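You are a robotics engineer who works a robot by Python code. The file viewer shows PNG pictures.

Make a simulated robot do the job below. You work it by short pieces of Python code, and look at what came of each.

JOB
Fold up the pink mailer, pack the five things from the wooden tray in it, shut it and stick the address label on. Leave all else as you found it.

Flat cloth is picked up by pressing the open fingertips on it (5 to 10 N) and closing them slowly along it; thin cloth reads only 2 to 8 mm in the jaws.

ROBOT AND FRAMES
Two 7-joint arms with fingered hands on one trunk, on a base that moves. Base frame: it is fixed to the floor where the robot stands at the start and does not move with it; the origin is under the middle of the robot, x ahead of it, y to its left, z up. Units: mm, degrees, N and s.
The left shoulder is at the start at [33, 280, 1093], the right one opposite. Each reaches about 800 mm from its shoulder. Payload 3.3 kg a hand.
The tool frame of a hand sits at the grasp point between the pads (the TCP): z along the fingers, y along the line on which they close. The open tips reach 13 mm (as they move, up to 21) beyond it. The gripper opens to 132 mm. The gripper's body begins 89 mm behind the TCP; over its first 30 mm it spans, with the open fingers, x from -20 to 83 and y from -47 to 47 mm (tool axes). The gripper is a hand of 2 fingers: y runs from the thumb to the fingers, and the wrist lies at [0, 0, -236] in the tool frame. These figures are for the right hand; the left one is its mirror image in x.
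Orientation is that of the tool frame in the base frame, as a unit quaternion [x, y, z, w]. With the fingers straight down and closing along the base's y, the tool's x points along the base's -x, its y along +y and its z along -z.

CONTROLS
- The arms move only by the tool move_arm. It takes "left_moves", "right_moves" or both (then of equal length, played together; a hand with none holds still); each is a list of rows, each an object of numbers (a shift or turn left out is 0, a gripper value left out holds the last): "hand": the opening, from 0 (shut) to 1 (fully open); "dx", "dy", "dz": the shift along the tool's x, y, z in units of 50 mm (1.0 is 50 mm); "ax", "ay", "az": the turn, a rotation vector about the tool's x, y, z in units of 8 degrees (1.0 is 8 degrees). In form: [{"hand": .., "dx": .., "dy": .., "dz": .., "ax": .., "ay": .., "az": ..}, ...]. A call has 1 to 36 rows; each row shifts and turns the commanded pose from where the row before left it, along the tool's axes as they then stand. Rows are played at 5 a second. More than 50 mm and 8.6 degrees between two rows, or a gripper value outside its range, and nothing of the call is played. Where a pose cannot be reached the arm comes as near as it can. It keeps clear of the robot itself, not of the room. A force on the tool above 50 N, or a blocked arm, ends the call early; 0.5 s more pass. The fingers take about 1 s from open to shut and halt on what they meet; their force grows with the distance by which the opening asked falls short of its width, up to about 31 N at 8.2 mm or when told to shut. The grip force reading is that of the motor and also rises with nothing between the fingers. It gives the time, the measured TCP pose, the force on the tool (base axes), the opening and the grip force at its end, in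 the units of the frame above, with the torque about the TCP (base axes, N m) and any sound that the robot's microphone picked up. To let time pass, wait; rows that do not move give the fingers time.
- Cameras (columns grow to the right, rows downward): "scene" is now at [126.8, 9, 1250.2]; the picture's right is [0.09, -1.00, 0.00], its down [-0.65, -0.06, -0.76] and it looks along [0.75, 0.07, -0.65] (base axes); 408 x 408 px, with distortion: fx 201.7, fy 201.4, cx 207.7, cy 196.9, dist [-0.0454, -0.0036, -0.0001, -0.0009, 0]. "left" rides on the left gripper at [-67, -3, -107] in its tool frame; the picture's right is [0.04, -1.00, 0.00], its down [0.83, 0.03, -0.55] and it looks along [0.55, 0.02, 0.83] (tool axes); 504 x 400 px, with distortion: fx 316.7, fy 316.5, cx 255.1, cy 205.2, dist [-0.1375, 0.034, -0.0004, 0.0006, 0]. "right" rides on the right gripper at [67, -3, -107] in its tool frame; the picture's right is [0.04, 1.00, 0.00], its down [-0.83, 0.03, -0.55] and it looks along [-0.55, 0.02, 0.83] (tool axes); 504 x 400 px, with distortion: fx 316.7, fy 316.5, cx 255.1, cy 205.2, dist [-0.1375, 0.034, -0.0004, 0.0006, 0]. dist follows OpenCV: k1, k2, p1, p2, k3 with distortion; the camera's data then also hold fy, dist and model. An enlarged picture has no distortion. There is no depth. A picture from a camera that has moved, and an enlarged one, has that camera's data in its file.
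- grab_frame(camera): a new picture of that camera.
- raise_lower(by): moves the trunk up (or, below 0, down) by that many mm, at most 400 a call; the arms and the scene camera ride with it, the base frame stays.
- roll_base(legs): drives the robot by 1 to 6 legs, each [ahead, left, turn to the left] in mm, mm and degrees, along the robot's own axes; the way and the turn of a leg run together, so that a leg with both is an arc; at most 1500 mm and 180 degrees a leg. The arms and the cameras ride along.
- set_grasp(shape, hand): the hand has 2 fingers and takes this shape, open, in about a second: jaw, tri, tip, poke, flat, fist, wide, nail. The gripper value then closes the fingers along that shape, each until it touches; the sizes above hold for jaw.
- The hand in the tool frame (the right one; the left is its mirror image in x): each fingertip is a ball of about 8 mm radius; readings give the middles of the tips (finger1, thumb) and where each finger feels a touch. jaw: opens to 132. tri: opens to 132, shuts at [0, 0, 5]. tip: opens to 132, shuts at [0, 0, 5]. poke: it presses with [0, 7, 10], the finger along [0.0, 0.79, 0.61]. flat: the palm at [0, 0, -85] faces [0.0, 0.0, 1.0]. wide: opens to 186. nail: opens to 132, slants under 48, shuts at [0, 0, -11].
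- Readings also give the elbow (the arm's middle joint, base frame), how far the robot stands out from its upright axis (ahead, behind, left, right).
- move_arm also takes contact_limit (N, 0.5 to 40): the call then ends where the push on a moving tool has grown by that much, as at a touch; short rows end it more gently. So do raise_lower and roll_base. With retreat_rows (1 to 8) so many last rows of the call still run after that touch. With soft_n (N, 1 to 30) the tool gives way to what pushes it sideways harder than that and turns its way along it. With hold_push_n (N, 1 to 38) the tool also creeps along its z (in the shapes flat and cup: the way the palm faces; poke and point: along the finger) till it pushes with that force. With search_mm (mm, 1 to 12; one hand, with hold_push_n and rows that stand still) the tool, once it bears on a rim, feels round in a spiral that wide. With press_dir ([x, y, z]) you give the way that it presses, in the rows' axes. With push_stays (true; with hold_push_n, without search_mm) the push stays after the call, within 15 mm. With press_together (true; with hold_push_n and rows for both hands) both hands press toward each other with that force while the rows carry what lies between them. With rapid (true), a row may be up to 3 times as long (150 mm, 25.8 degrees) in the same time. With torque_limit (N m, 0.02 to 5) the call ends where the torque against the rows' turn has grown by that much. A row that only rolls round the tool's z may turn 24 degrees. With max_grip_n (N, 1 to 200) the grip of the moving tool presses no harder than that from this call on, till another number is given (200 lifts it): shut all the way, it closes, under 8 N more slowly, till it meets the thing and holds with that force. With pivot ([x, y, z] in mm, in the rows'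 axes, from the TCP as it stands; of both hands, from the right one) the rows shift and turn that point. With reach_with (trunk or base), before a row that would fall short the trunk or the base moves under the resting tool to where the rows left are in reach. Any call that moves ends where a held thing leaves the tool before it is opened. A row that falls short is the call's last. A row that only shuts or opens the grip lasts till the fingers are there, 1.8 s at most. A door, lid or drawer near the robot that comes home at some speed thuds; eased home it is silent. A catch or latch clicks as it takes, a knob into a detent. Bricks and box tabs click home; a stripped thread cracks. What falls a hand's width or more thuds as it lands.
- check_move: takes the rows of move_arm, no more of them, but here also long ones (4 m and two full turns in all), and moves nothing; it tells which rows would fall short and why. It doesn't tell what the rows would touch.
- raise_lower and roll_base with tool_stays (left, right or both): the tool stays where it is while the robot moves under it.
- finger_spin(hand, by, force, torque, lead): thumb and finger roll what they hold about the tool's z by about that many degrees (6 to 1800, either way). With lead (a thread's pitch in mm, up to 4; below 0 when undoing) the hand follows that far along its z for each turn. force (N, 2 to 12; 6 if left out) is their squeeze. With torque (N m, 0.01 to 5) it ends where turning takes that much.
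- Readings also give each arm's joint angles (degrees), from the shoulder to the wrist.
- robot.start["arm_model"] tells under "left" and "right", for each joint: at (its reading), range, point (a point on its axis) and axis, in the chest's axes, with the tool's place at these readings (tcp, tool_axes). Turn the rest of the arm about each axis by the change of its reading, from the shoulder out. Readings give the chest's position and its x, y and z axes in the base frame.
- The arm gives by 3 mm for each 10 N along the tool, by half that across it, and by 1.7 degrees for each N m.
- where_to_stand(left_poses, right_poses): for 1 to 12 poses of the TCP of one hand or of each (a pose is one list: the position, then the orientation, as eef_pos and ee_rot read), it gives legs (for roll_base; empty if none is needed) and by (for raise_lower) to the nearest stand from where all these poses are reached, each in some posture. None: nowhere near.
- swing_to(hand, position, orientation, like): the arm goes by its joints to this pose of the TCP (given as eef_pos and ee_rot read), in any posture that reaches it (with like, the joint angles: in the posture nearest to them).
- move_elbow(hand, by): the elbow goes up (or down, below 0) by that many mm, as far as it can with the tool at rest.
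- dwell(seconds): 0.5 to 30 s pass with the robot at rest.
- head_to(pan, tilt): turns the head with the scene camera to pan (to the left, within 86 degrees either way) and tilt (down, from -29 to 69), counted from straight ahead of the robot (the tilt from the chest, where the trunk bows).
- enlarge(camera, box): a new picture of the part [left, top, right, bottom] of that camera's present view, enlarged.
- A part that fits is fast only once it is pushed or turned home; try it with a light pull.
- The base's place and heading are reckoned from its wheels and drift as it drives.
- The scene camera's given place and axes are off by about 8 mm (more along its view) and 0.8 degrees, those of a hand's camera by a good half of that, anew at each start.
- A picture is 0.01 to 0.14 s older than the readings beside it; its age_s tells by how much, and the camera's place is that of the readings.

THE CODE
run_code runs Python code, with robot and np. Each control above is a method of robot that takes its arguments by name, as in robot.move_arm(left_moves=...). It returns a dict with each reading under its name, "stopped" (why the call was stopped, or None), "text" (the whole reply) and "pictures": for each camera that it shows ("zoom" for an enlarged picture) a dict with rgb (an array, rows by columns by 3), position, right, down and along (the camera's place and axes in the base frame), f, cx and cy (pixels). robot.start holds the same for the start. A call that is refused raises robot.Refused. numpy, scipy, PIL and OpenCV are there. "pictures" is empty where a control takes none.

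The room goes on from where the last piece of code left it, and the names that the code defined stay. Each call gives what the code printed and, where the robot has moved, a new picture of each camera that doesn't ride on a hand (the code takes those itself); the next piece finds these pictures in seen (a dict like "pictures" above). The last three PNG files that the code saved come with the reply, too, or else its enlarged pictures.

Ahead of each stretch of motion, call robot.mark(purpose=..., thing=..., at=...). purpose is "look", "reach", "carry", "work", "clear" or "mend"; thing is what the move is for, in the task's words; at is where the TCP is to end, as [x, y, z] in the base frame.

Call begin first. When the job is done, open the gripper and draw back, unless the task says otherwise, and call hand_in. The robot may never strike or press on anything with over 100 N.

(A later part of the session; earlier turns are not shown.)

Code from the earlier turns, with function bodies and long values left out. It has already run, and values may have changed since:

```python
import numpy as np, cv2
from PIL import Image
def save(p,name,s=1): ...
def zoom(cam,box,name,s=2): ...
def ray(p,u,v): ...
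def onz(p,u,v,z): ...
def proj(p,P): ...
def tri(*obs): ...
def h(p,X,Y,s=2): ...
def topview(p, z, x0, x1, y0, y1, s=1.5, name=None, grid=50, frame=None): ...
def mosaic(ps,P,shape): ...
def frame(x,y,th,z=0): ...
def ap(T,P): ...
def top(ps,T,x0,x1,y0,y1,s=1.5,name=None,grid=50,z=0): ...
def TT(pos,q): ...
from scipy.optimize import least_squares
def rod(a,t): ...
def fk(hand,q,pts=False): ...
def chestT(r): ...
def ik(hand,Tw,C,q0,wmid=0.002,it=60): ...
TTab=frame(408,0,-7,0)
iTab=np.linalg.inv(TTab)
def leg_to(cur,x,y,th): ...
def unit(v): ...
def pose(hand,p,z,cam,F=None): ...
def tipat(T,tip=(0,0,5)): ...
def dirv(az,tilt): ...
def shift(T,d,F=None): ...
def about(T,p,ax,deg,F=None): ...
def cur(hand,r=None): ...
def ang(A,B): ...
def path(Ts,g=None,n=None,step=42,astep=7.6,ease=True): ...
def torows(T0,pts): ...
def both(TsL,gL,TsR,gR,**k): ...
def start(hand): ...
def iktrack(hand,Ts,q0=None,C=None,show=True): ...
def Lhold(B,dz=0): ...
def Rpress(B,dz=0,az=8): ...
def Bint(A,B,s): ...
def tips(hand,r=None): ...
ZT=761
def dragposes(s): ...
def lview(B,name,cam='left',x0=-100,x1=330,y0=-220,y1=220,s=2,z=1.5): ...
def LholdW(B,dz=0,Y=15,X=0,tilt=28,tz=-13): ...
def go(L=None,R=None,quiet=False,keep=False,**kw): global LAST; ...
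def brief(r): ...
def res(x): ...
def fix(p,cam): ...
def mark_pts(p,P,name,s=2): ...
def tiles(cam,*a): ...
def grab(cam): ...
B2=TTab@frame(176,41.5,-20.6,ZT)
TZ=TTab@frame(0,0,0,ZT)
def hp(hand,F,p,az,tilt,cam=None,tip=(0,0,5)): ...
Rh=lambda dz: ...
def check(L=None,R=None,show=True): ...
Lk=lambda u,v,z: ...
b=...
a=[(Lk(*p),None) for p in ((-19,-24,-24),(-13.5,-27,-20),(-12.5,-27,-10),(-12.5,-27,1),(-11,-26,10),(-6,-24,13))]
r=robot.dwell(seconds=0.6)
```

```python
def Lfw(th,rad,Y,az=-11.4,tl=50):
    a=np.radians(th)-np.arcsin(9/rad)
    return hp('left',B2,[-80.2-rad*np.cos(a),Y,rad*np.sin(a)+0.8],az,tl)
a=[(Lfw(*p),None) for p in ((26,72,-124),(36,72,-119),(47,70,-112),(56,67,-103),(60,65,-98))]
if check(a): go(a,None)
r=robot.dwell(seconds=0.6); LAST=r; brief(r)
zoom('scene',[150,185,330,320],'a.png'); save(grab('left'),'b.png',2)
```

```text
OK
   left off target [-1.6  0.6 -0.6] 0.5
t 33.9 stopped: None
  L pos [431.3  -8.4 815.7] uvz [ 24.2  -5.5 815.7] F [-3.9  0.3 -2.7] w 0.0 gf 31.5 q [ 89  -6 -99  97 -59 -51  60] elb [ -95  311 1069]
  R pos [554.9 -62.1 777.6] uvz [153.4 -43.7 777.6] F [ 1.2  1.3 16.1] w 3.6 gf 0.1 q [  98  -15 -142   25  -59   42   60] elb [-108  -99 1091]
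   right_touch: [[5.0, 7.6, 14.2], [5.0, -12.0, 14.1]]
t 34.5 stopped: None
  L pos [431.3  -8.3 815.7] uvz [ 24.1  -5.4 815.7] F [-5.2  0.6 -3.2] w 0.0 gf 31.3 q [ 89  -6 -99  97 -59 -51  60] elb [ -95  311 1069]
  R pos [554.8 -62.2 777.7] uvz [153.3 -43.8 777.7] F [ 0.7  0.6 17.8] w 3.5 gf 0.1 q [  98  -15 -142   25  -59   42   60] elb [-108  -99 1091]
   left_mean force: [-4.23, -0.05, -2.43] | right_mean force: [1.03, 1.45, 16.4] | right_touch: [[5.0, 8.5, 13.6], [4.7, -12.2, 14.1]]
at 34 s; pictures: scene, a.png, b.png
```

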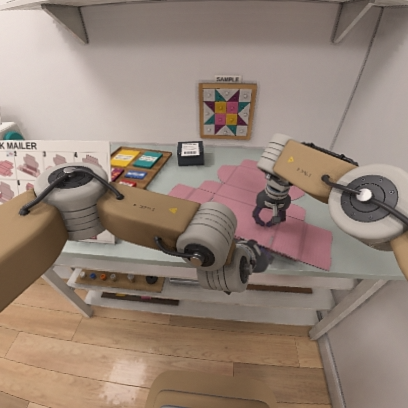

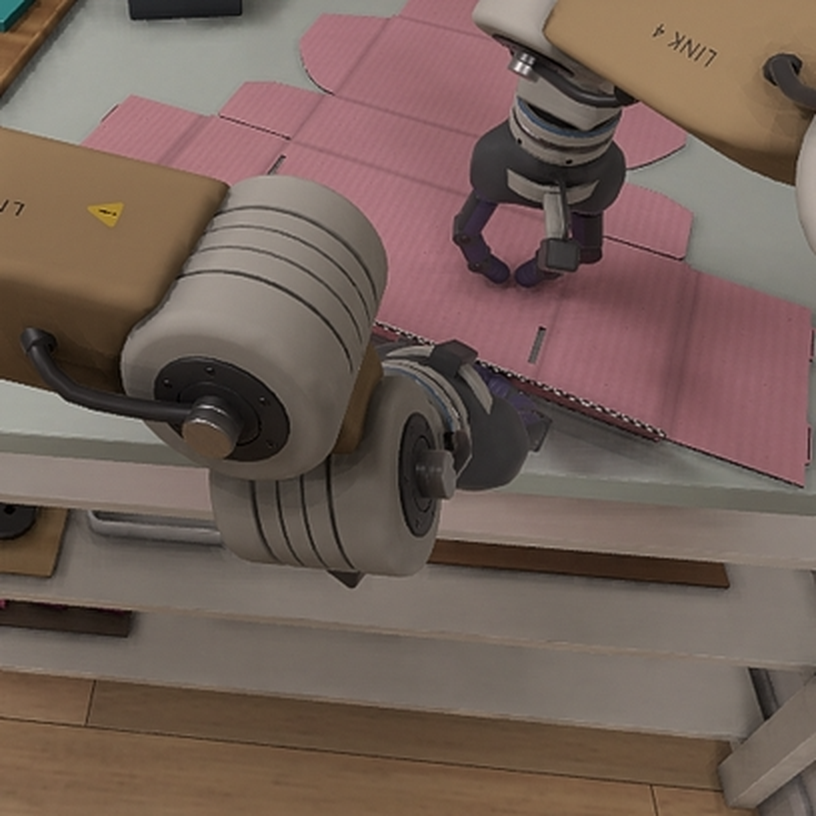

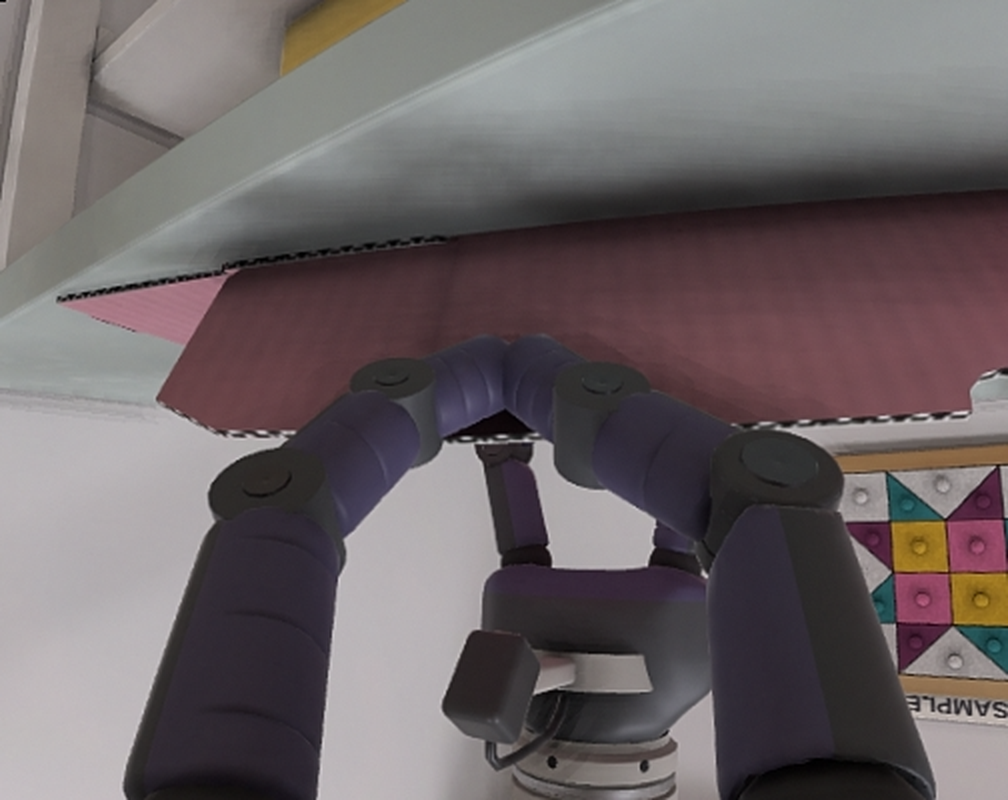

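```python
a=[(Lfw(*p),None) for p in ((70,63,-95,-11,51),(82,60,-91,-10,53),(94,58,-88,-9,55),(103,57,-86,-9,56),(107,57,-85,-9,56))]
if check(a): go(a,None)
r=robot.dwell(seconds=0.6); LAST=r; brief(r)
print(ap(np.linalg.inv(B2),tips('left')))
pA=grab('scene'); PA=tiles('left',0,60,504,300,168)
zoom('scene',[150,165,330,300],'a.png'); save(grab('left'),'b.png',2)
```

```text
OK
   left off target [2.7 2.  2.8] 0.3
t 36.1 stopped: None
  L pos [483.6 -17.6 823.9] uvz [ 77.2  -8.3 823.9] F [-4.4  0.1  0.2] w 0.0 gf 31.2 q [  91   -5 -106   90  -41  -52   50] elb [ -93  319 1071]
  R pos [554.7 -64.1 777.5] uvz [153.4 -45.7 777.5] F [ 1.2  0.6 15. ] w 1.7 gf 0.0 q [  98  -15 -142   25  -59   42   60] elb [-106  -97 1094]
   right_touch: [[5.2, 8.6, 14.6], [4.5, -10.8, 13.4]]
t 36.7 stopped: None
  L pos [483.7 -17.5 824. ] uvz [ 77.3  -8.1 824. ] F [-3.8  1.8  0.7] w 0.0 gf 30.9 q [  91   -5 -106   90  -41  -52   50] elb [ -93  319 1071]
  R pos [554.7 -63.9 777.4] uvz [153.4 -45.5 777.4] F [ 0.3  2.7 14.1] w 2.3 gf 0.1 q [  98  -15 -142   25  -59   42   60] elb [-106  -97 1094]
   left_mean force: [-3.56, 0.2, 0.42] | right_mean force: [1.17, 1.26, 14.57] | right_touch: [[4.8, 7.1, 14.1], [4.9, -11.7, 13.4]]
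[[-71.6 -86.5  60.5]
 [-71.6 -78.   61. ]]
at 37 s; pictures: scene, a.png, b.png
```

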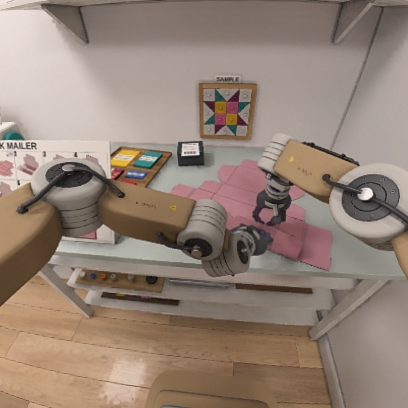

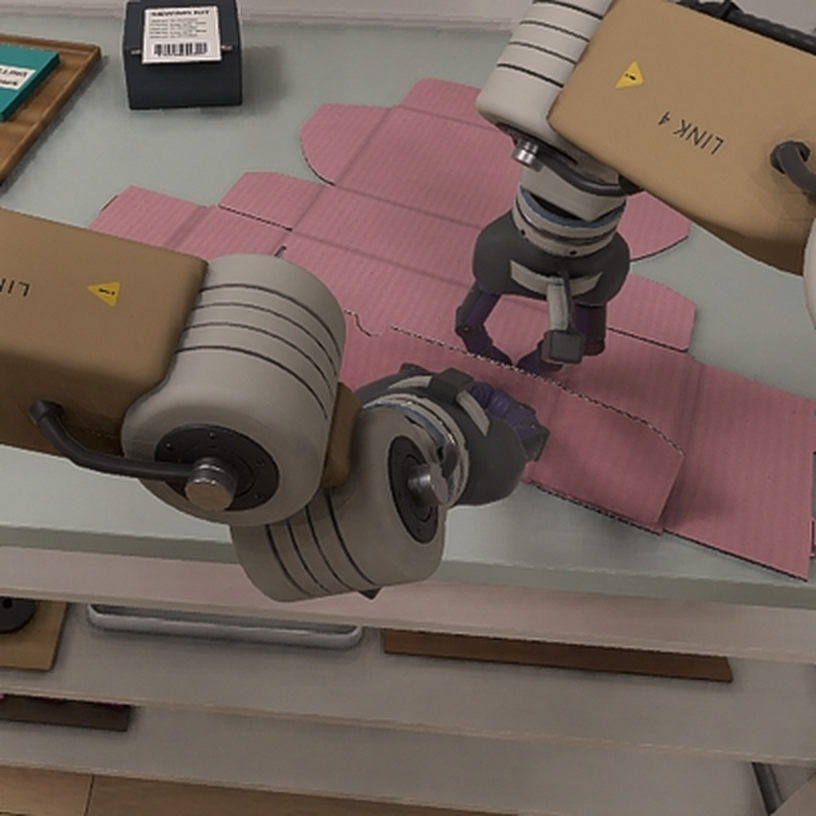

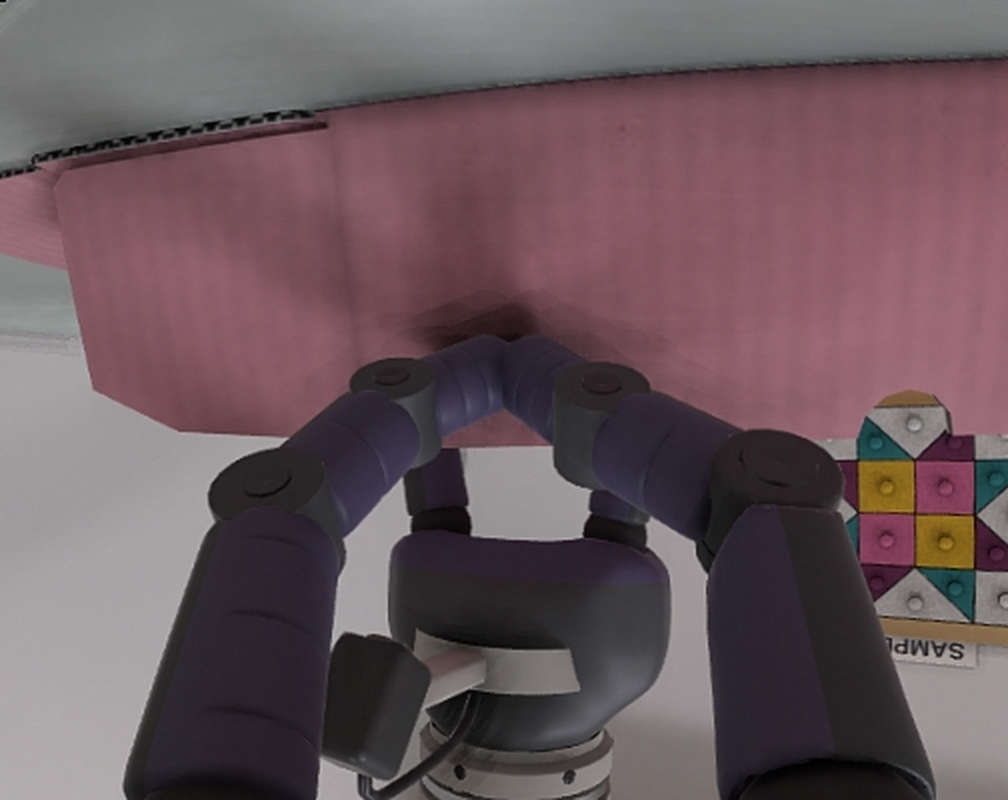

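```python
def Hm(p,ax,deg):
    R=rod(ax,np.radians(deg)); M=np.eye(4); M[:3,:3]=R; p=np.array(p,float); M[:3,3]=p-R@p; return M
A0=dict(front=0,back=0,lid=0,flap=0,wingL=0,wingR=0,earFL=0,earFR=0,earBL=0,earBR=0,sideL=0,sideR=0,sp1L=0,sp1R=0,sp2L=0,sp2R=0)
ZM=0.9
def panels(A):
    F={'base':np.eye(4)}; O={}
    O['base']=[(-80.2,-125.2),(-80.2,125.2),(79.7,125.2),(79.7,-125.2)]
    F['front']=Hm([-80.2,0,ZM],[0,1,0],A['front']); O['front']=[(-80.2,-123.3),(-156.4,-123.3),(-156.4,-11),(-148,-7),(-145.5,0),(-148,7),(-156.4,11),(-156.4,123.3),(-80.2,123.3)]
    F['back']=Hm([79.7,0,ZM],[0,-1,0],A['back']); O['back']=[(79.7,-123.3),(155.4,-123.3),(155.4,123.3),(79.7,123.3)]
    F['lid']=F['back']@Hm([155.4,0,ZM],[0,-1,0],A['lid']); O['lid']=[(155.4,-114.8),(311.5,-114.8),(311.5,114.8),(155.4,114.8)]
    F['flap']=F['lid']@Hm([311.5,0,ZM],[0,-1,0],A['flap']); O['flap']=[(311.5,-110),(361,-110),(375,-104),(380.6,-90),(380.6,90),(375,104),(361,110),(311.5,110)]
    for n,s in (('L',1),('R',-1)):
        F['wing'+n]=F['lid']@Hm([0,114.8*s,ZM],[s,0,0],A['wing'+n]); O['wing'+n]=[(155.4+a,s*(114.8+d)) for d,a in ((0,2),(8,4),(20,10),(35,24),(50,44),(66.8,68),(66.8,126),(0,149.5))]
        eo=((0,2.9),(71.5,2.9),(74.5,6),(74.5,59),(50,70.7),(0,74.2))
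        F['earF'+n]=F['front']@Hm([0,123.3*s,ZM],[s,0,0],A['earF'+n]); O['earF'+n]=[(-80.2-a,s*(123.3+d)) for d,a in eo]
        F['earB'+n]=F['back']@Hm([0,123.3*s,ZM],[s,0,0],A['earB'+n]); O['earB'+n]=[(79.7+a,s*(123.3+d)) for d,a in eo]
        F['side'+n]=Hm([0,125.2*s,ZM],[s,0,0],A['side'+n]); O['side'+n]=[(-81,125.2*s),(-81,201.8*s),(81,201.8*s),(81,125.2*s)]
        F['sp'+n]=F['side'+n]@Hm([0,201.8*s,ZM],[s,0,0],A['sp1'+n]); O['sp'+n]=[(-76.7,201.8*s),(-76.7,208.5*s),(76.7,208.5*s),(76.7,201.8*s)]
        F['in'+n]=F['sp'+n]@Hm([0,208.5*s,ZM],[s,0,0],A['sp2'+n]); O['in'+n]=[(-76.5,208.5*s),(-73.8,283.2*s),(73.8,283.2*s),(76.5,208.5*s)]
        for k,(a,b) in enumerate(((25.9,58.8),(-58.8,-25.9))):
            F[f'slot{n}{k}']=np.eye(4); O[f'slot{n}{k}']=[(a,117.1*s),(b,117.1*s),(b,121.3*s),(a,121.3*s)]
    return F,O
def mp(B,A,panel,x,y,z=ZM): return ap(B@panels(A)[0][panel],[x,y,z])
def overlay(p,B,A,name=None,s=2,extra=None):
    im=cv2.resize(p['rgb'],None,fx=s,fy=s,interpolation=cv2.INTER_CUBIC); F,O=panels(A)
    for k in O:
        o=np.array(O[k]+O[k][:1],float); o=np.concatenate([np.linspace(a,b,8) for a,b in zip(o,o[1:])])
        P=ap(B@F[k],np.c_[o,np.full(len(o),ZM)]); d=(P-p['position']); dep=d@p['along']; okk=(dep>15)&(np.linalg.norm(d,axis=1)<dep*1.9)
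        uv=(proj(p,P)+.5)*s-.5
        for i in range(len(uv)-1):
            if okk[i] and okk[i+1]: cv2.line(im,tuple((uv[i]*16).astype(int)),tuple((uv[i+1]*16).astype(int)),(0,255,0),1,cv2.LINE_AA,4)
    if extra is not None:
        for u,v in proj(p,extra): cv2.drawMarker(im,(int((u+.5)*s),int((v+.5)*s)),(0,255,255),cv2.MARKER_CROSS,9,1)
    if name: Image.fromarray(im).save(name)
    return im
def zoom(cam,box,name=None,s=2):
    p=fix(robot.enlarge(camera=cam,box=box)['pictures']['zoom'],cam)
    if name: save(p,name,s)
    return p
def fit(B,A,obs,free,pose=True):
    """obs: (pic,X,Y in 2x picture, panel,x,y)"""
    def un(x):
        Bn=B@frame(x[0],x[1],x[2]) if pose else B; An=dict(A); An.update({k:A[k]+v for k,v in zip(free,x[3:])}); return Bn,An
    def res(x):
        Bn,An=un(x); F,_=panels(An); out=[]
        for p,X,Y,pn,a,b in obs:
            o,d=ray(*h(p,X,Y)); v=ap(Bn@F[pn],[a,b,ZM])-o; out+=list(v-d*(v@d))
        return np.r_[out,x*0.01]
    s=least_squares(res,np.zeros(3+len(free))); Bn,An=un(s.x)
    print('res mm',np.linalg.norm(s.fun[:3*len(obs)].reshape(-1,3),axis=1)); showB(Bn); print({k:round(An[k],1) for k in free}); return Bn,An
def showB(B):
    T=iTab@B; print('box at u,v',T[:2,3],'angle',round(np.degrees(np.arctan2(T[1,0],T[0,0])),1))
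def Lpin(B,Y=30,Z=50,X=-80,tl=12): return hp('left',B,[X,Y,Z],0,tl,cam=[0,1,0])
a=path([start('left'),shift(about(start('left'),cur('left')[:3,3],[0,0,1],-5),[-25,10,14],B2),
        tipat(pose('left',[-100,-15,105],dirv(-5,30),[-1,1,0],B2)),Lpin(B2,30,100)],[0,.05,.2,.27])
robot.mark(purpose='reach',thing='front wall of the pink mailer, as a handle',at=list(Lpin(B2)[:3,3]))
if check(a): go(a,None)
A=dict(A0,front=92)
p1=zoom('scene',[150,165,330,300]); overlay(p1,B2,A,'a.png'); p2=grab('left'); overlay(p2,B2,A,'b.png');
```

```text
left hand would fall short: row 13, 14 (row 13: the arm would meet the robot's body; short by 4.0 mm and 3.0 degrees; no clear posture reaches the last pose from here; it does with the base 100.0 mm ahead and 0.0 to the left; it does with the tool turned by [-7.0, -13.0, 0.0] degrees about the base axes; with reach_with the robot looks for a place from which the rows are in reach)
at 37 s; pictures: scene, a.png, b.png
```

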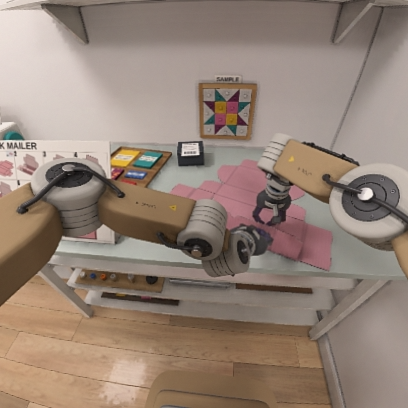

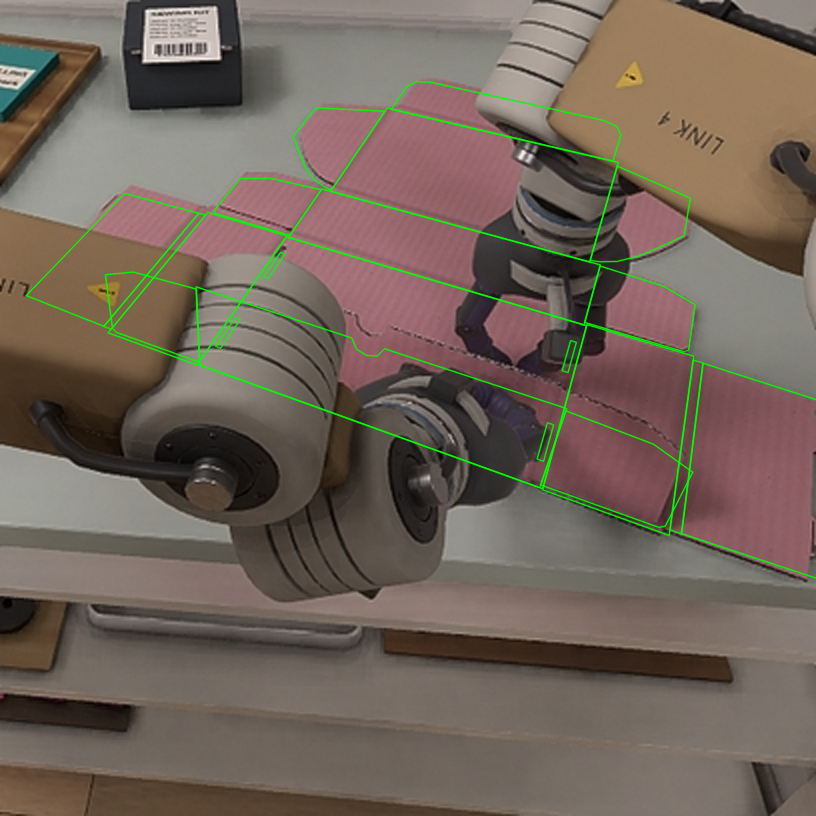

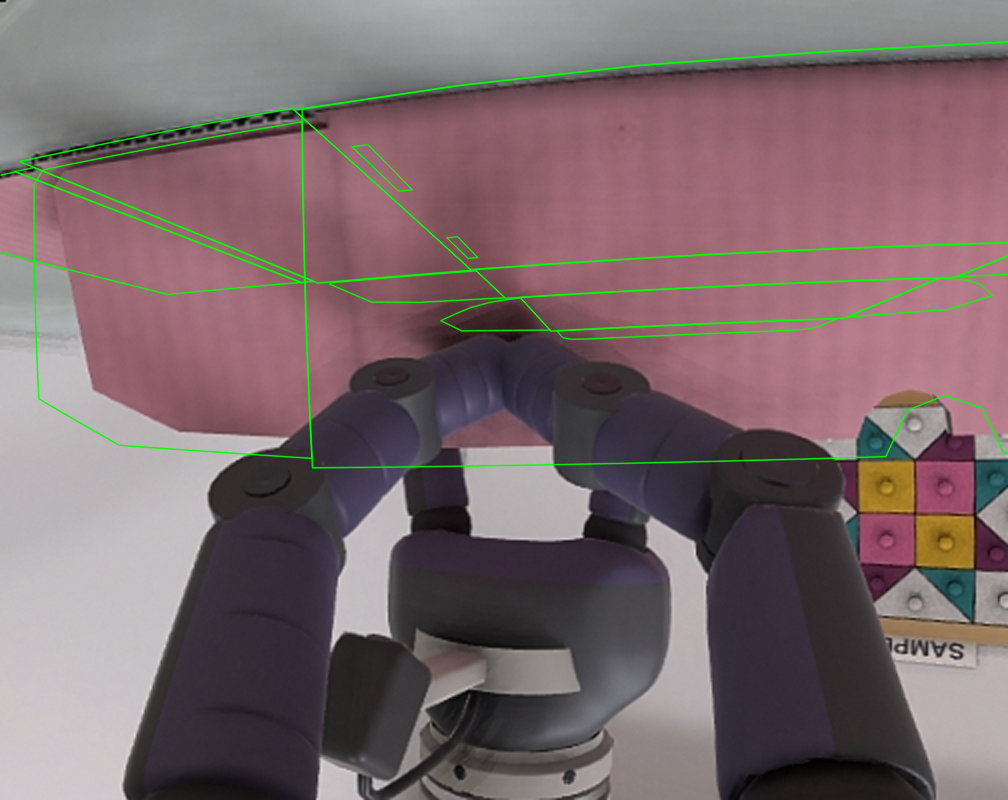

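```python
def Lpin(B,Y=30,Z=50,X=-80,tx=12,ty=0):
    z=unit([np.tan(np.radians(tx)),-np.tan(np.radians(ty)),-1]); y=unit(np.cross(z,[0,-1,0])); x=np.cross(y,z)
    return tipat(pose('left',[X,Y,Z],z,-x,B))
def short(L=None,R=None):
    a={}
    if L: a['left_moves']=torows(start('left'),L)
    if R: a['right_moves']=torows(start('right'),R)
    t=robot.check_move(**a)['text']
    return 'OK' if t.startswith('every') else t.split(';')[0][:130]
for du in (0,45):
  for Y,tx,ty,v0 in ((30,20,0,70),(50,18,0,70),(60,20,0,80),(70,16,4,80),(50,14,8,60),(40,24,0,80)):
    Sx=TTab@frame(-du,0,0)@iTab
    Bb=TTab@frame(90,v0,-100,ZT)
    Ts=[start('left'),tipat(pose('left',[-100,-5,105],dirv(-5,35),[-1,1,0],B2)),Sx@Lpin(B2,Y,100,tx=tx,ty=ty),Sx@Lpin(B2,Y,50,tx=tx,ty=ty)]+[Sx@Lpin(Bint(B2,Bb,s),Y,50,tx=tx,ty=ty) for s in (.33,.66,1)]
    a=path(Ts); print(du,Y,tx,ty,v0,len(a),short(a))
```

```text
0 30 20 0 70 25 OK
0 50 18 0 70 25 left hand would fall short: row 24 (row 24: joint 3 at its end (1 is at the shoulder)
0 60 20 0 80 25 left hand would fall short: row 23, 24 (row 23: joint 3 at its end (1 is at the shoulder)
0 70 16 4 80 25 left hand would fall short: row 21, 22, 23, 24 (row 21: joint 3 at its end (1 is at the shoulder)
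0 50 14 8 60 25 left hand would fall short: row 20, 21, 22, 23, 24 (row 20: joint 3 at its end (1 is at the shoulder)
0 40 24 0 80 25 OK
45 30 20 0 70 25 OK
45 50 18 0 70 25 OK
45 60 20 0 80 25 OK
45 70 16 4 80 25 left hand would fall short: row 24 (row 24: joint 3 at its end (1 is at the shoulder)
45 50 14 8 60 25 left hand would fall short: row 23, 24 (row 23: joint 3 at its end (1 is at the shoulder)
45 40 24 0 80 25 OK
at 37 s; pictures: scene
```

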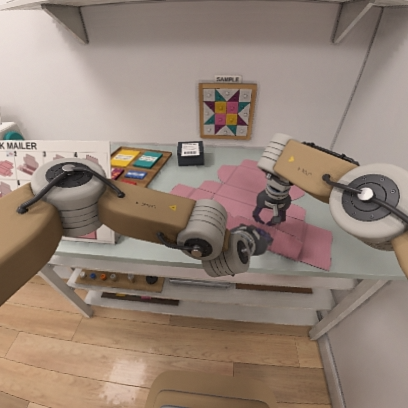

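```python
a=path([start('left'),shift(about(start('left'),cur('left')[:3,3],[0,0,1],-5),[-22,10,14],B2),
        tipat(pose('left',[-105,-15,98],dirv(-5,35),[-1,1,0],B2)),Lpin(B2,28,96,X=-92,tx=20)],[0,.05,.2,.27])
robot.mark(purpose='reach',thing='front wall of the pink mailer, as a handle',at=list(Lpin(B2,28,tx=20)[:3,3]))
if check(a): go(a,None)
A=dict(A0,front=92)
p1=zoom('scene',[170,165,330,300]); overlay(p1,B2,A,'a.png'); p2=grab('left'); overlay(p2,B2,A,'b.png');
```

```text
OK
   left off target [ 0.3 -2.6 -2.7] 0.3
t 40.6 stopped: None
  L pos [518.   85.4 859. ] uvz [ 98.8  98.2 859. ] F [-0.4  0.1 -0.4] w 49.5 gf 0.1 q [ 116   -8 -117   70  -57   13  -27] elb [-112  303 1192]
  R pos [554.6 -64.5 777.3] uvz [153.4 -46.2 777.3] F [ 0.2  0.1 14.9] w 2.7 gf 0.0 q [  98  -15 -142   25  -59   42   60] elb [-109  -95 1092]
   right_touch: [[5.0, 9.3, 14.0], [5.4, -10.1, 13.1]]
at 41 s; pictures: scene, a.png, b.png
```

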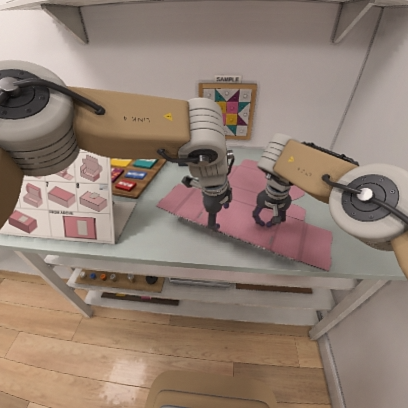

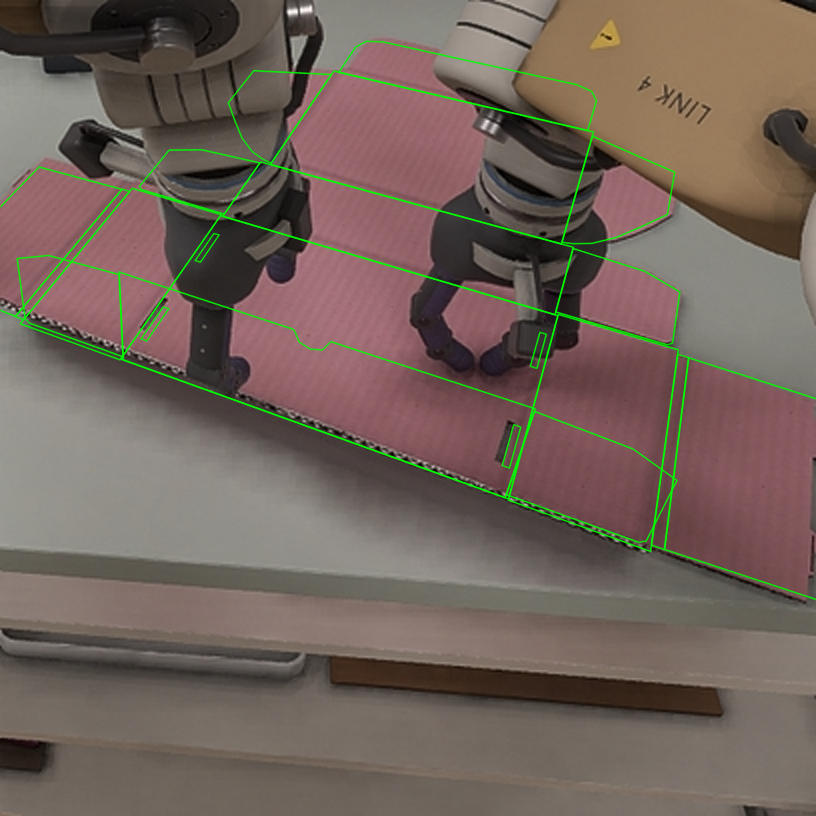

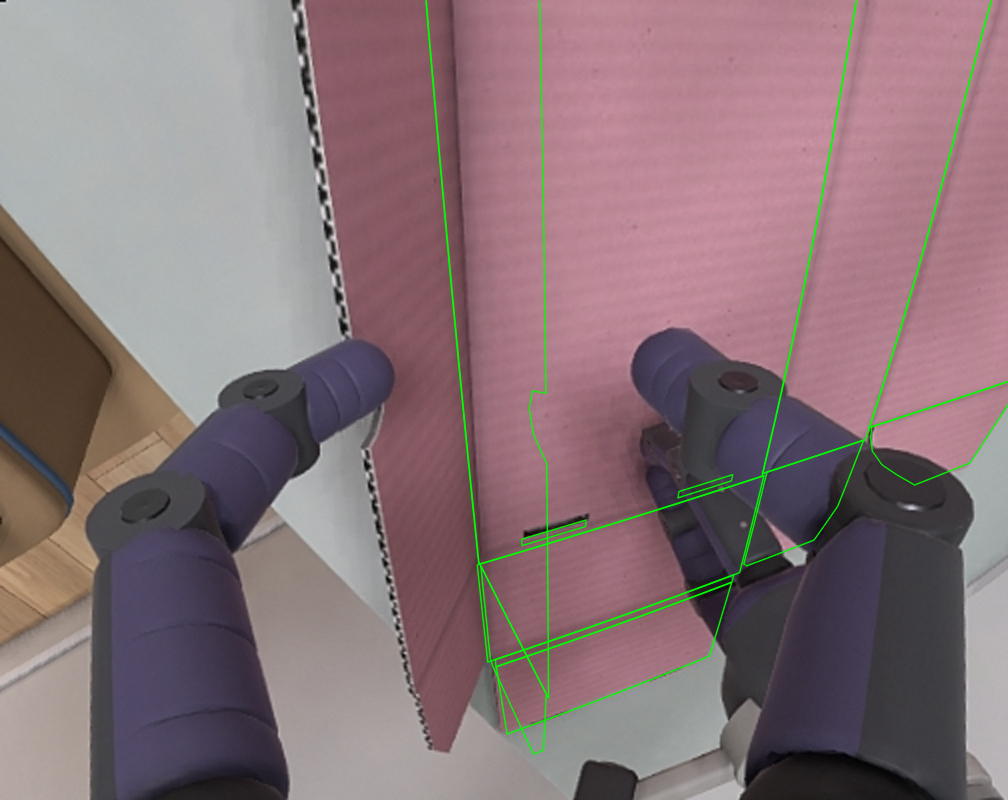

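```python
p3=zoom('scene',[255,200,340,285],'a.png'); p4=zoom('scene',[150,175,235,260],'b.png')
for th in (55,58,61,64):
    print(th,(proj(p2,[mp(B2,dict(A0,front=th),'front',-156.4,-11),mp(B2,dict(A0,front=th),'earFR',-139,-197.8)])+.5)*2)
```

```text
55 [[364.6 476.5]
 [453.8 760. ]]
58 [[378.5 478.4]
 [460.1 761.4]]
61 [[392.8 479.7]
 [466.5 762.4]]
64 [[407.4 480.6]
 [473.  763.2]]
at 41 s; pictures: a.png, b.png
```

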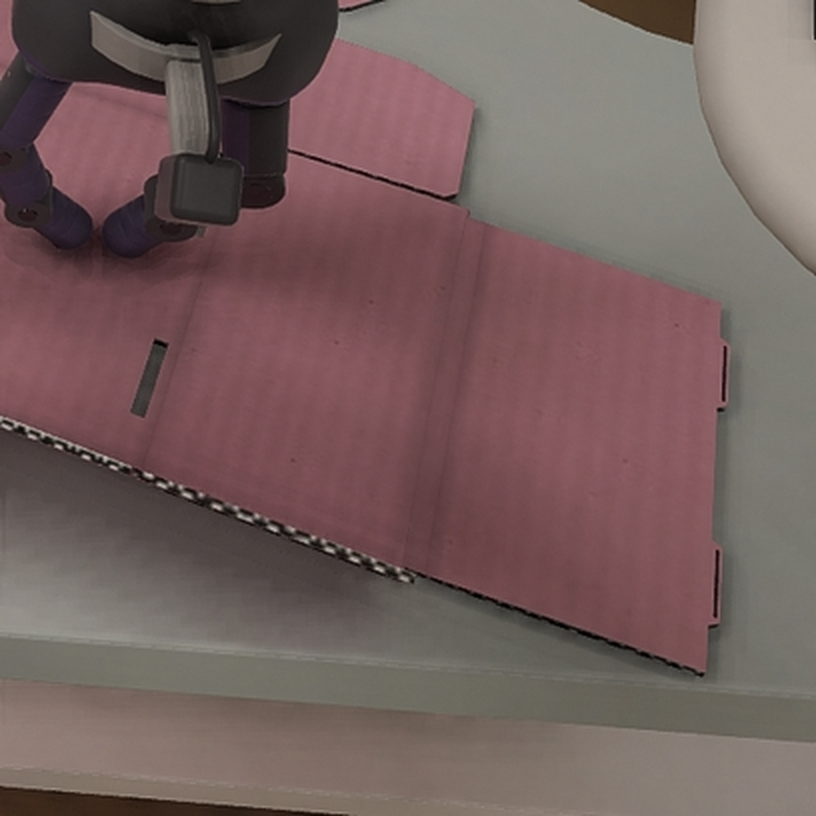

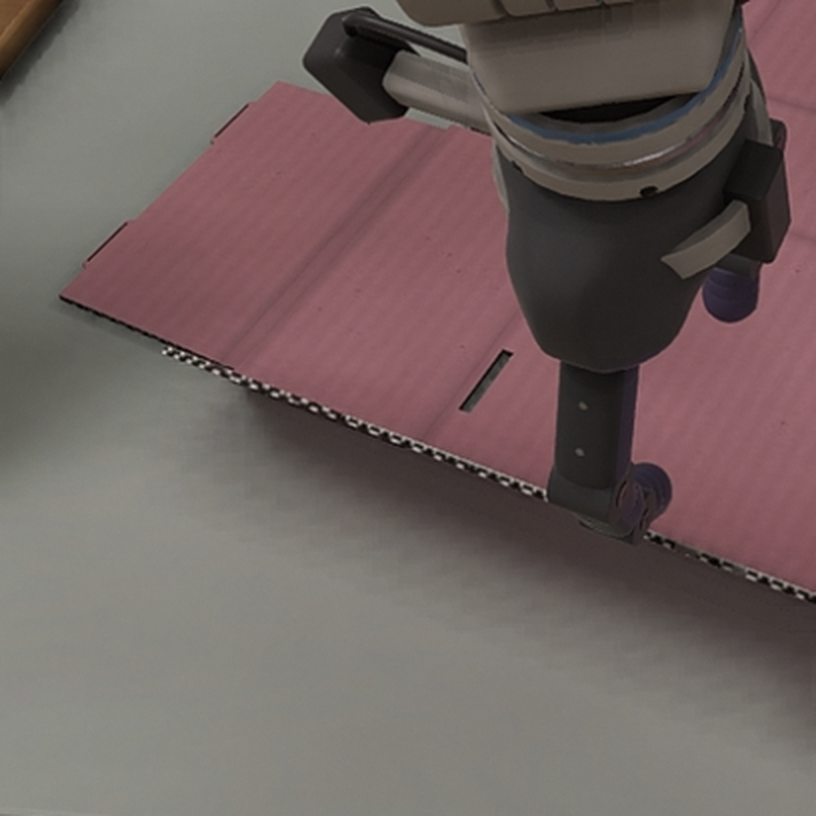

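```python
obs=[(p3,705,673,'inR',-73.8,-283.2),(p3,719,302,'inR',73.8,-283.2),(p3,150,379,'base',-42.3,-119.2),(p4,62,297,'inL',-73.8,283.2),(p4,279,82,'inL',73.8,283.2),(p4,486,381,'base',-42.3,119.2),
(p2,366,450,'front',-156.4,-11),(p2,444,752,'earFR',-139.2,-197.8)]
B3,A=fit(B2,dict(A0,front=56),obs,['front'])
overlay(p2,B3,A,'a.png');
```

```text
res mm [0.5 0.7 0.4 1.  0.4 0.6 0.7 0.5]
box at u,v [181.1  42.6] angle -22.1
{'front': np.float64(52.5)}
at 41 s; pictures: a.png
```

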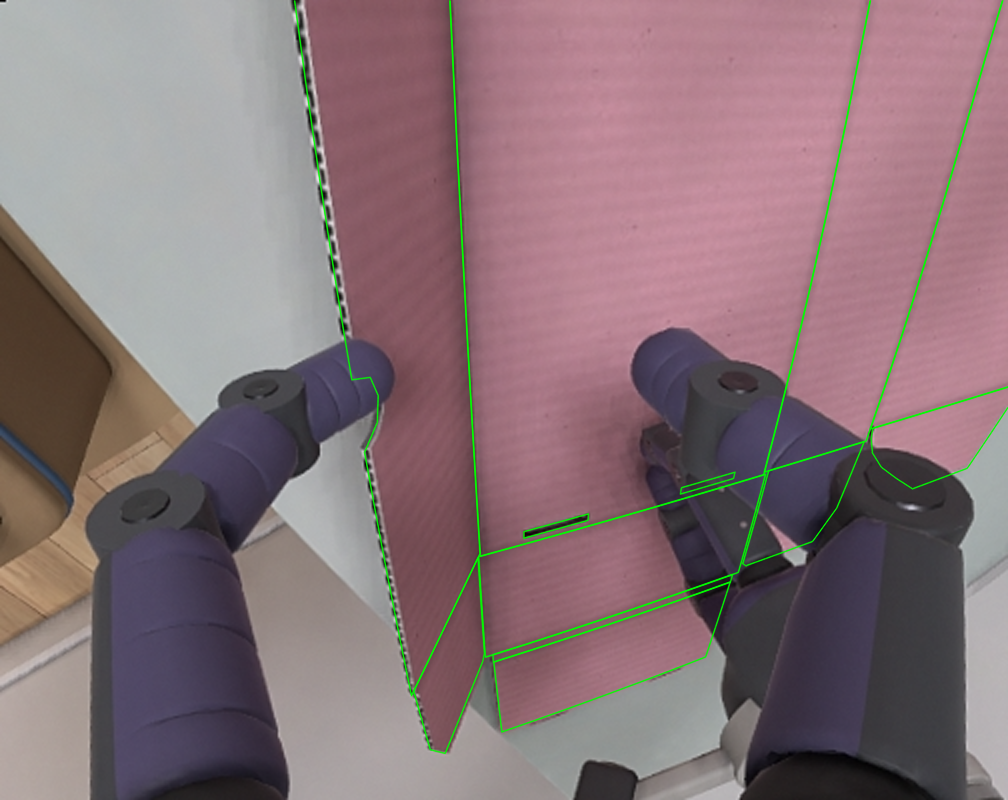

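```python
print(LAST['left_fingertips'],ap(np.linalg.inv(B3),tips('left')))
Rh2=lambda dz:hp('right',B3,[38,-85,12+dz],15,16)
b=path([start('right'),shift(start('right'),[6,0,10],B3),Rh2(7),Rh2(2)],n=4)
def Lout(X,Z,Y=22,tx=20):   # outer fingertip's middle at X,Z
    T=Lpin(B3,Y,Z,X=X,tx=tx); o=min(LAST['left_fingertips'],key=lambda t:(np.linalg.inv(B3)@T)[0,:3]@t)
    return shift(T,T[:3,:3]@(np.array([0,0,5])-np.array(o)))
a=path([start('left'),Lout(-141,78),Lout(-140,56)],n=4)
robot.mark(purpose='reach',thing='front wall of the pink mailer: crease it deeper',at=list(a[-1][0][:3,3]))
if check(a,b):
    go(a,b); go(None,[(start('right'),None)]*4,hold_push_n=18,push_stays=True)
print(ap(np.linalg.inv(B3),tips('left')),ap(np.linalg.inv(B3),tips('right')))
p2=grab('left'); overlay(p2,B3,A,'a.png');
```

```text
[[0.2, 33.2, 6.6], [-0.2, -34.6, 5.3]] [[-126.    19.5   80.3]
 [ -62.9   21.6  105. ]]
OK
   left off target [-1.6 -0.4  0.7] 0.4
   right off target [-0.8  0.1 -1. ] 0.5
t 41.9 stopped: None
  L pos [505.1  93.2 835.3] uvz [ 85.  104.3 835.3] F [1.1 0.5 0.4] w 49.5 gf 0.0 q [ 115   -7 -120   76  -54   10  -25] elb [-110  311 1187]
  R pos [582.6 -72.1 778.8] uvz [182.1 -50.3 778.8] F [-3.3  0.  11.7] w 3.6 gf 0.0 q [  97  -14 -136   26  -58   30   59] elb [-108 -101 1092]
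   right_touch: [[4.0, 7.7, 13.6], [4.7, -11.8, 14.3]]
   right off target [ 0.1 -0.2 -0.2] 0.2
t 43.0 stopped: None
  L pos [505.1  93.3 835.3] uvz [ 85.  104.4 835.3] F [-0.3 -0.5 -0.8] w 49.5 gf 0.1 q [ 115   -7 -120   76  -54   10  -25] elb [-111  309 1186]
  R pos [582.7 -72.3 778.6] uvz [182.2 -50.5 778.6] F [-4.7 -0.3 17.5] w 3.9 gf 0.1 q [  97  -14 -137   25  -58   30   60] elb [-108 -101 1090]
   left_mean force: [0.16, -0.22, -0.1] | right_mean force: [-3.97, -0.23, 15.96] | right_touch: [[5.1, 8.2, 14.0], [4.4, -11.5, 13.6]]
[[-141.4   21.    56.9]
 [ -78.    21.2   80.9]] [[ 34.8 -76.1  12.8]
 [ 39.7 -95.2  13.8]]
at 43 s; pictures: scene, a.png
```

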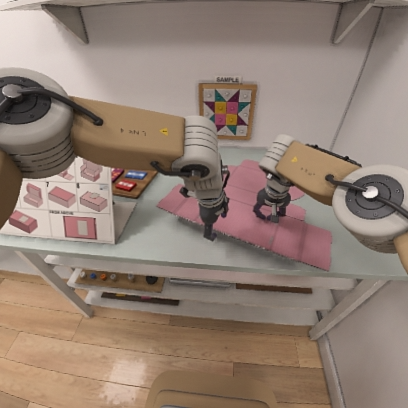

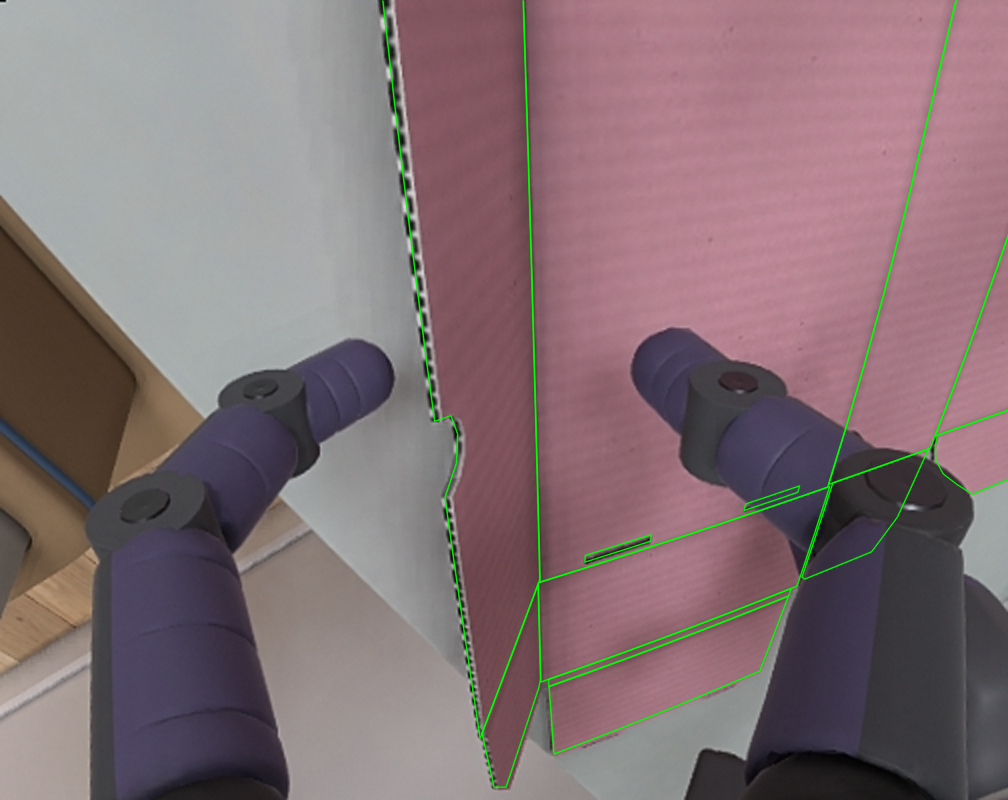

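```python
robot.mark(purpose='work',thing='front wall of the pink mailer: crease it deeper',at=list(Lout(-25,29,30,36)[:3,3]))
a=[(Lout(*p),None) for p in ((-128,50,23,21),(-108,54,24,23),(-89,59,25,25),(-66,58,27,29),(-46,49,29,33),(-32,38,30,36),(-26,30,30,37),(-25,28,30,37))]
if check(a):
    go(a,None); r=robot.dwell(seconds=0.6); LAST=r; brief(r)
print(ap(np.linalg.inv(B3),tips('left')))
p2=grab('left'); overlay(p2,B3,dict(A,front=160),'a.png'); p1=zoom('scene',[150,165,330,300]); overlay(p1,B3,dict(A,front=160),'b.png');
```

```text
OK
   left off target [-0.4  3.   5.7] 0.6
t 45.1 stopped: None
  L pos [605.1  50.7 820. ] uvz [189.5  74.3 820. ] F [-7.8  8.9 12.4] w 47.5 gf 0.1 q [ 102  -11 -120   54  -44   -3  -39] elb [-103  292 1125]
  R pos [586.1 -73.7 777.5] uvz [185.8 -51.4 777.5] F [ 4.7 -4.6 18.1] w 3.2 gf 0.1 q [  96  -14 -138   24  -57   31   60] elb [-106 -101 1091]
   left_touch: [[4.8, 26.6, 12.5], -] | right_touch: [[5.6, 7.3, 13.3], [5.2, -11.1, 14.1]]
t 45.7 stopped: None
  L pos [604.7  51.7 821. ] uvz [188.9  75.3 821. ] F [-7.2  8.4 16. ] w 46.6 gf 0.0 q [ 102  -11 -120   54  -44   -2  -39] elb [-103  290 1125]
  R pos [585.9 -74.2 777.5] uvz [185.6 -52.  777.5] F [ 5.  -4.9 22. ] w 3.4 gf 0.1 q [  96  -14 -139   24  -57   31   60] elb [-108 -102 1085]
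   left_mean force: [-7.12, 8.67, 14.32] | left_touch: [[4.8, 27.3, 13.1], -] | right_mean force: [3.6, -4.29, 19.76] | right_touch: [[5.0, 7.4, 14.0], [5.9, -11.5, 13.9]]
[[-25.1  33.1  40.9]
 [ 25.9  33.5  76.4]]
at 46 s; pictures: scene, a.png, b.png
```

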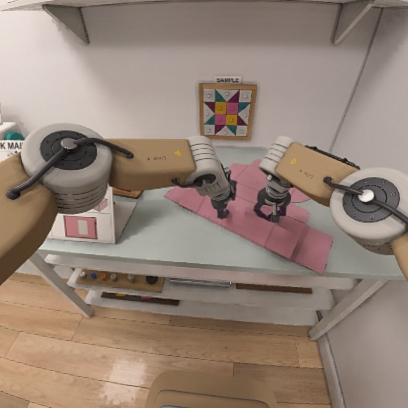

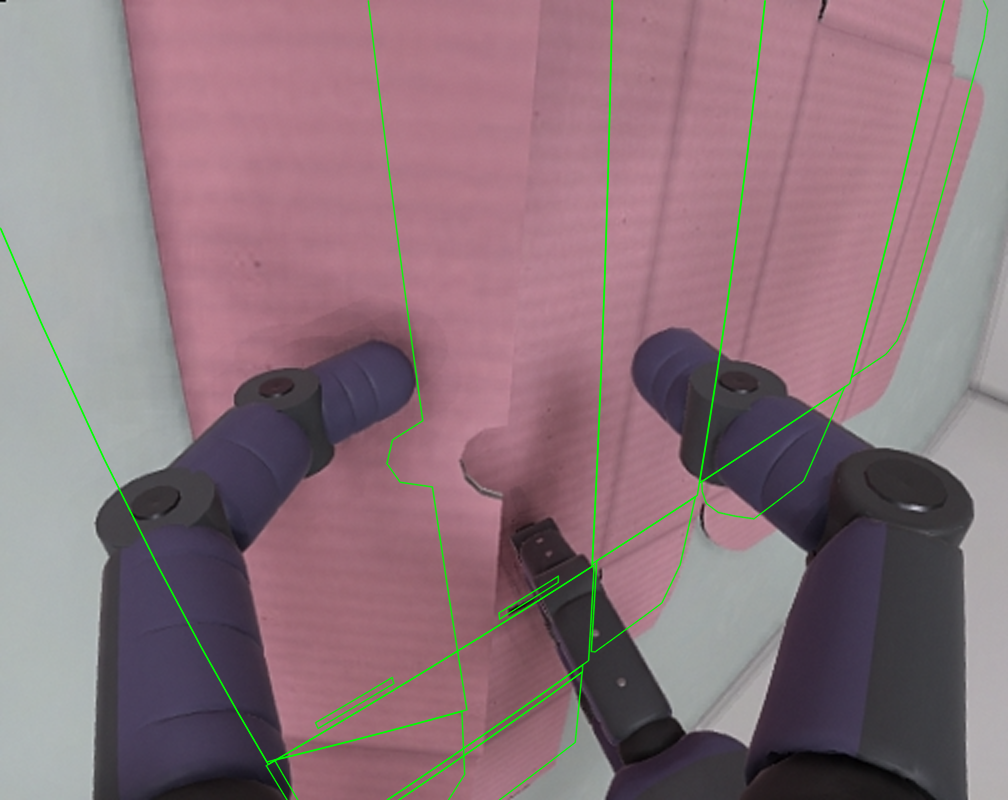

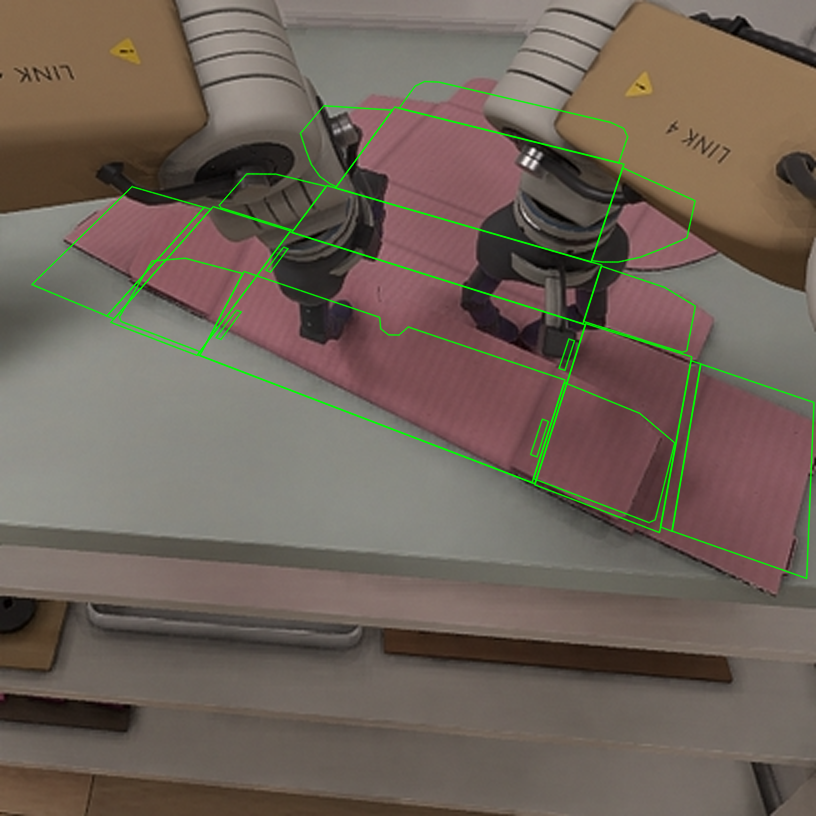

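```python
p3=zoom('scene',[240,195,335,290],'a.png'); p4=zoom('scene',[155,165,250,260],'b.png'); save(grab('right'),'c.png',2)
```

```text
at 46 s; pictures: a.png, b.png, c.png
```

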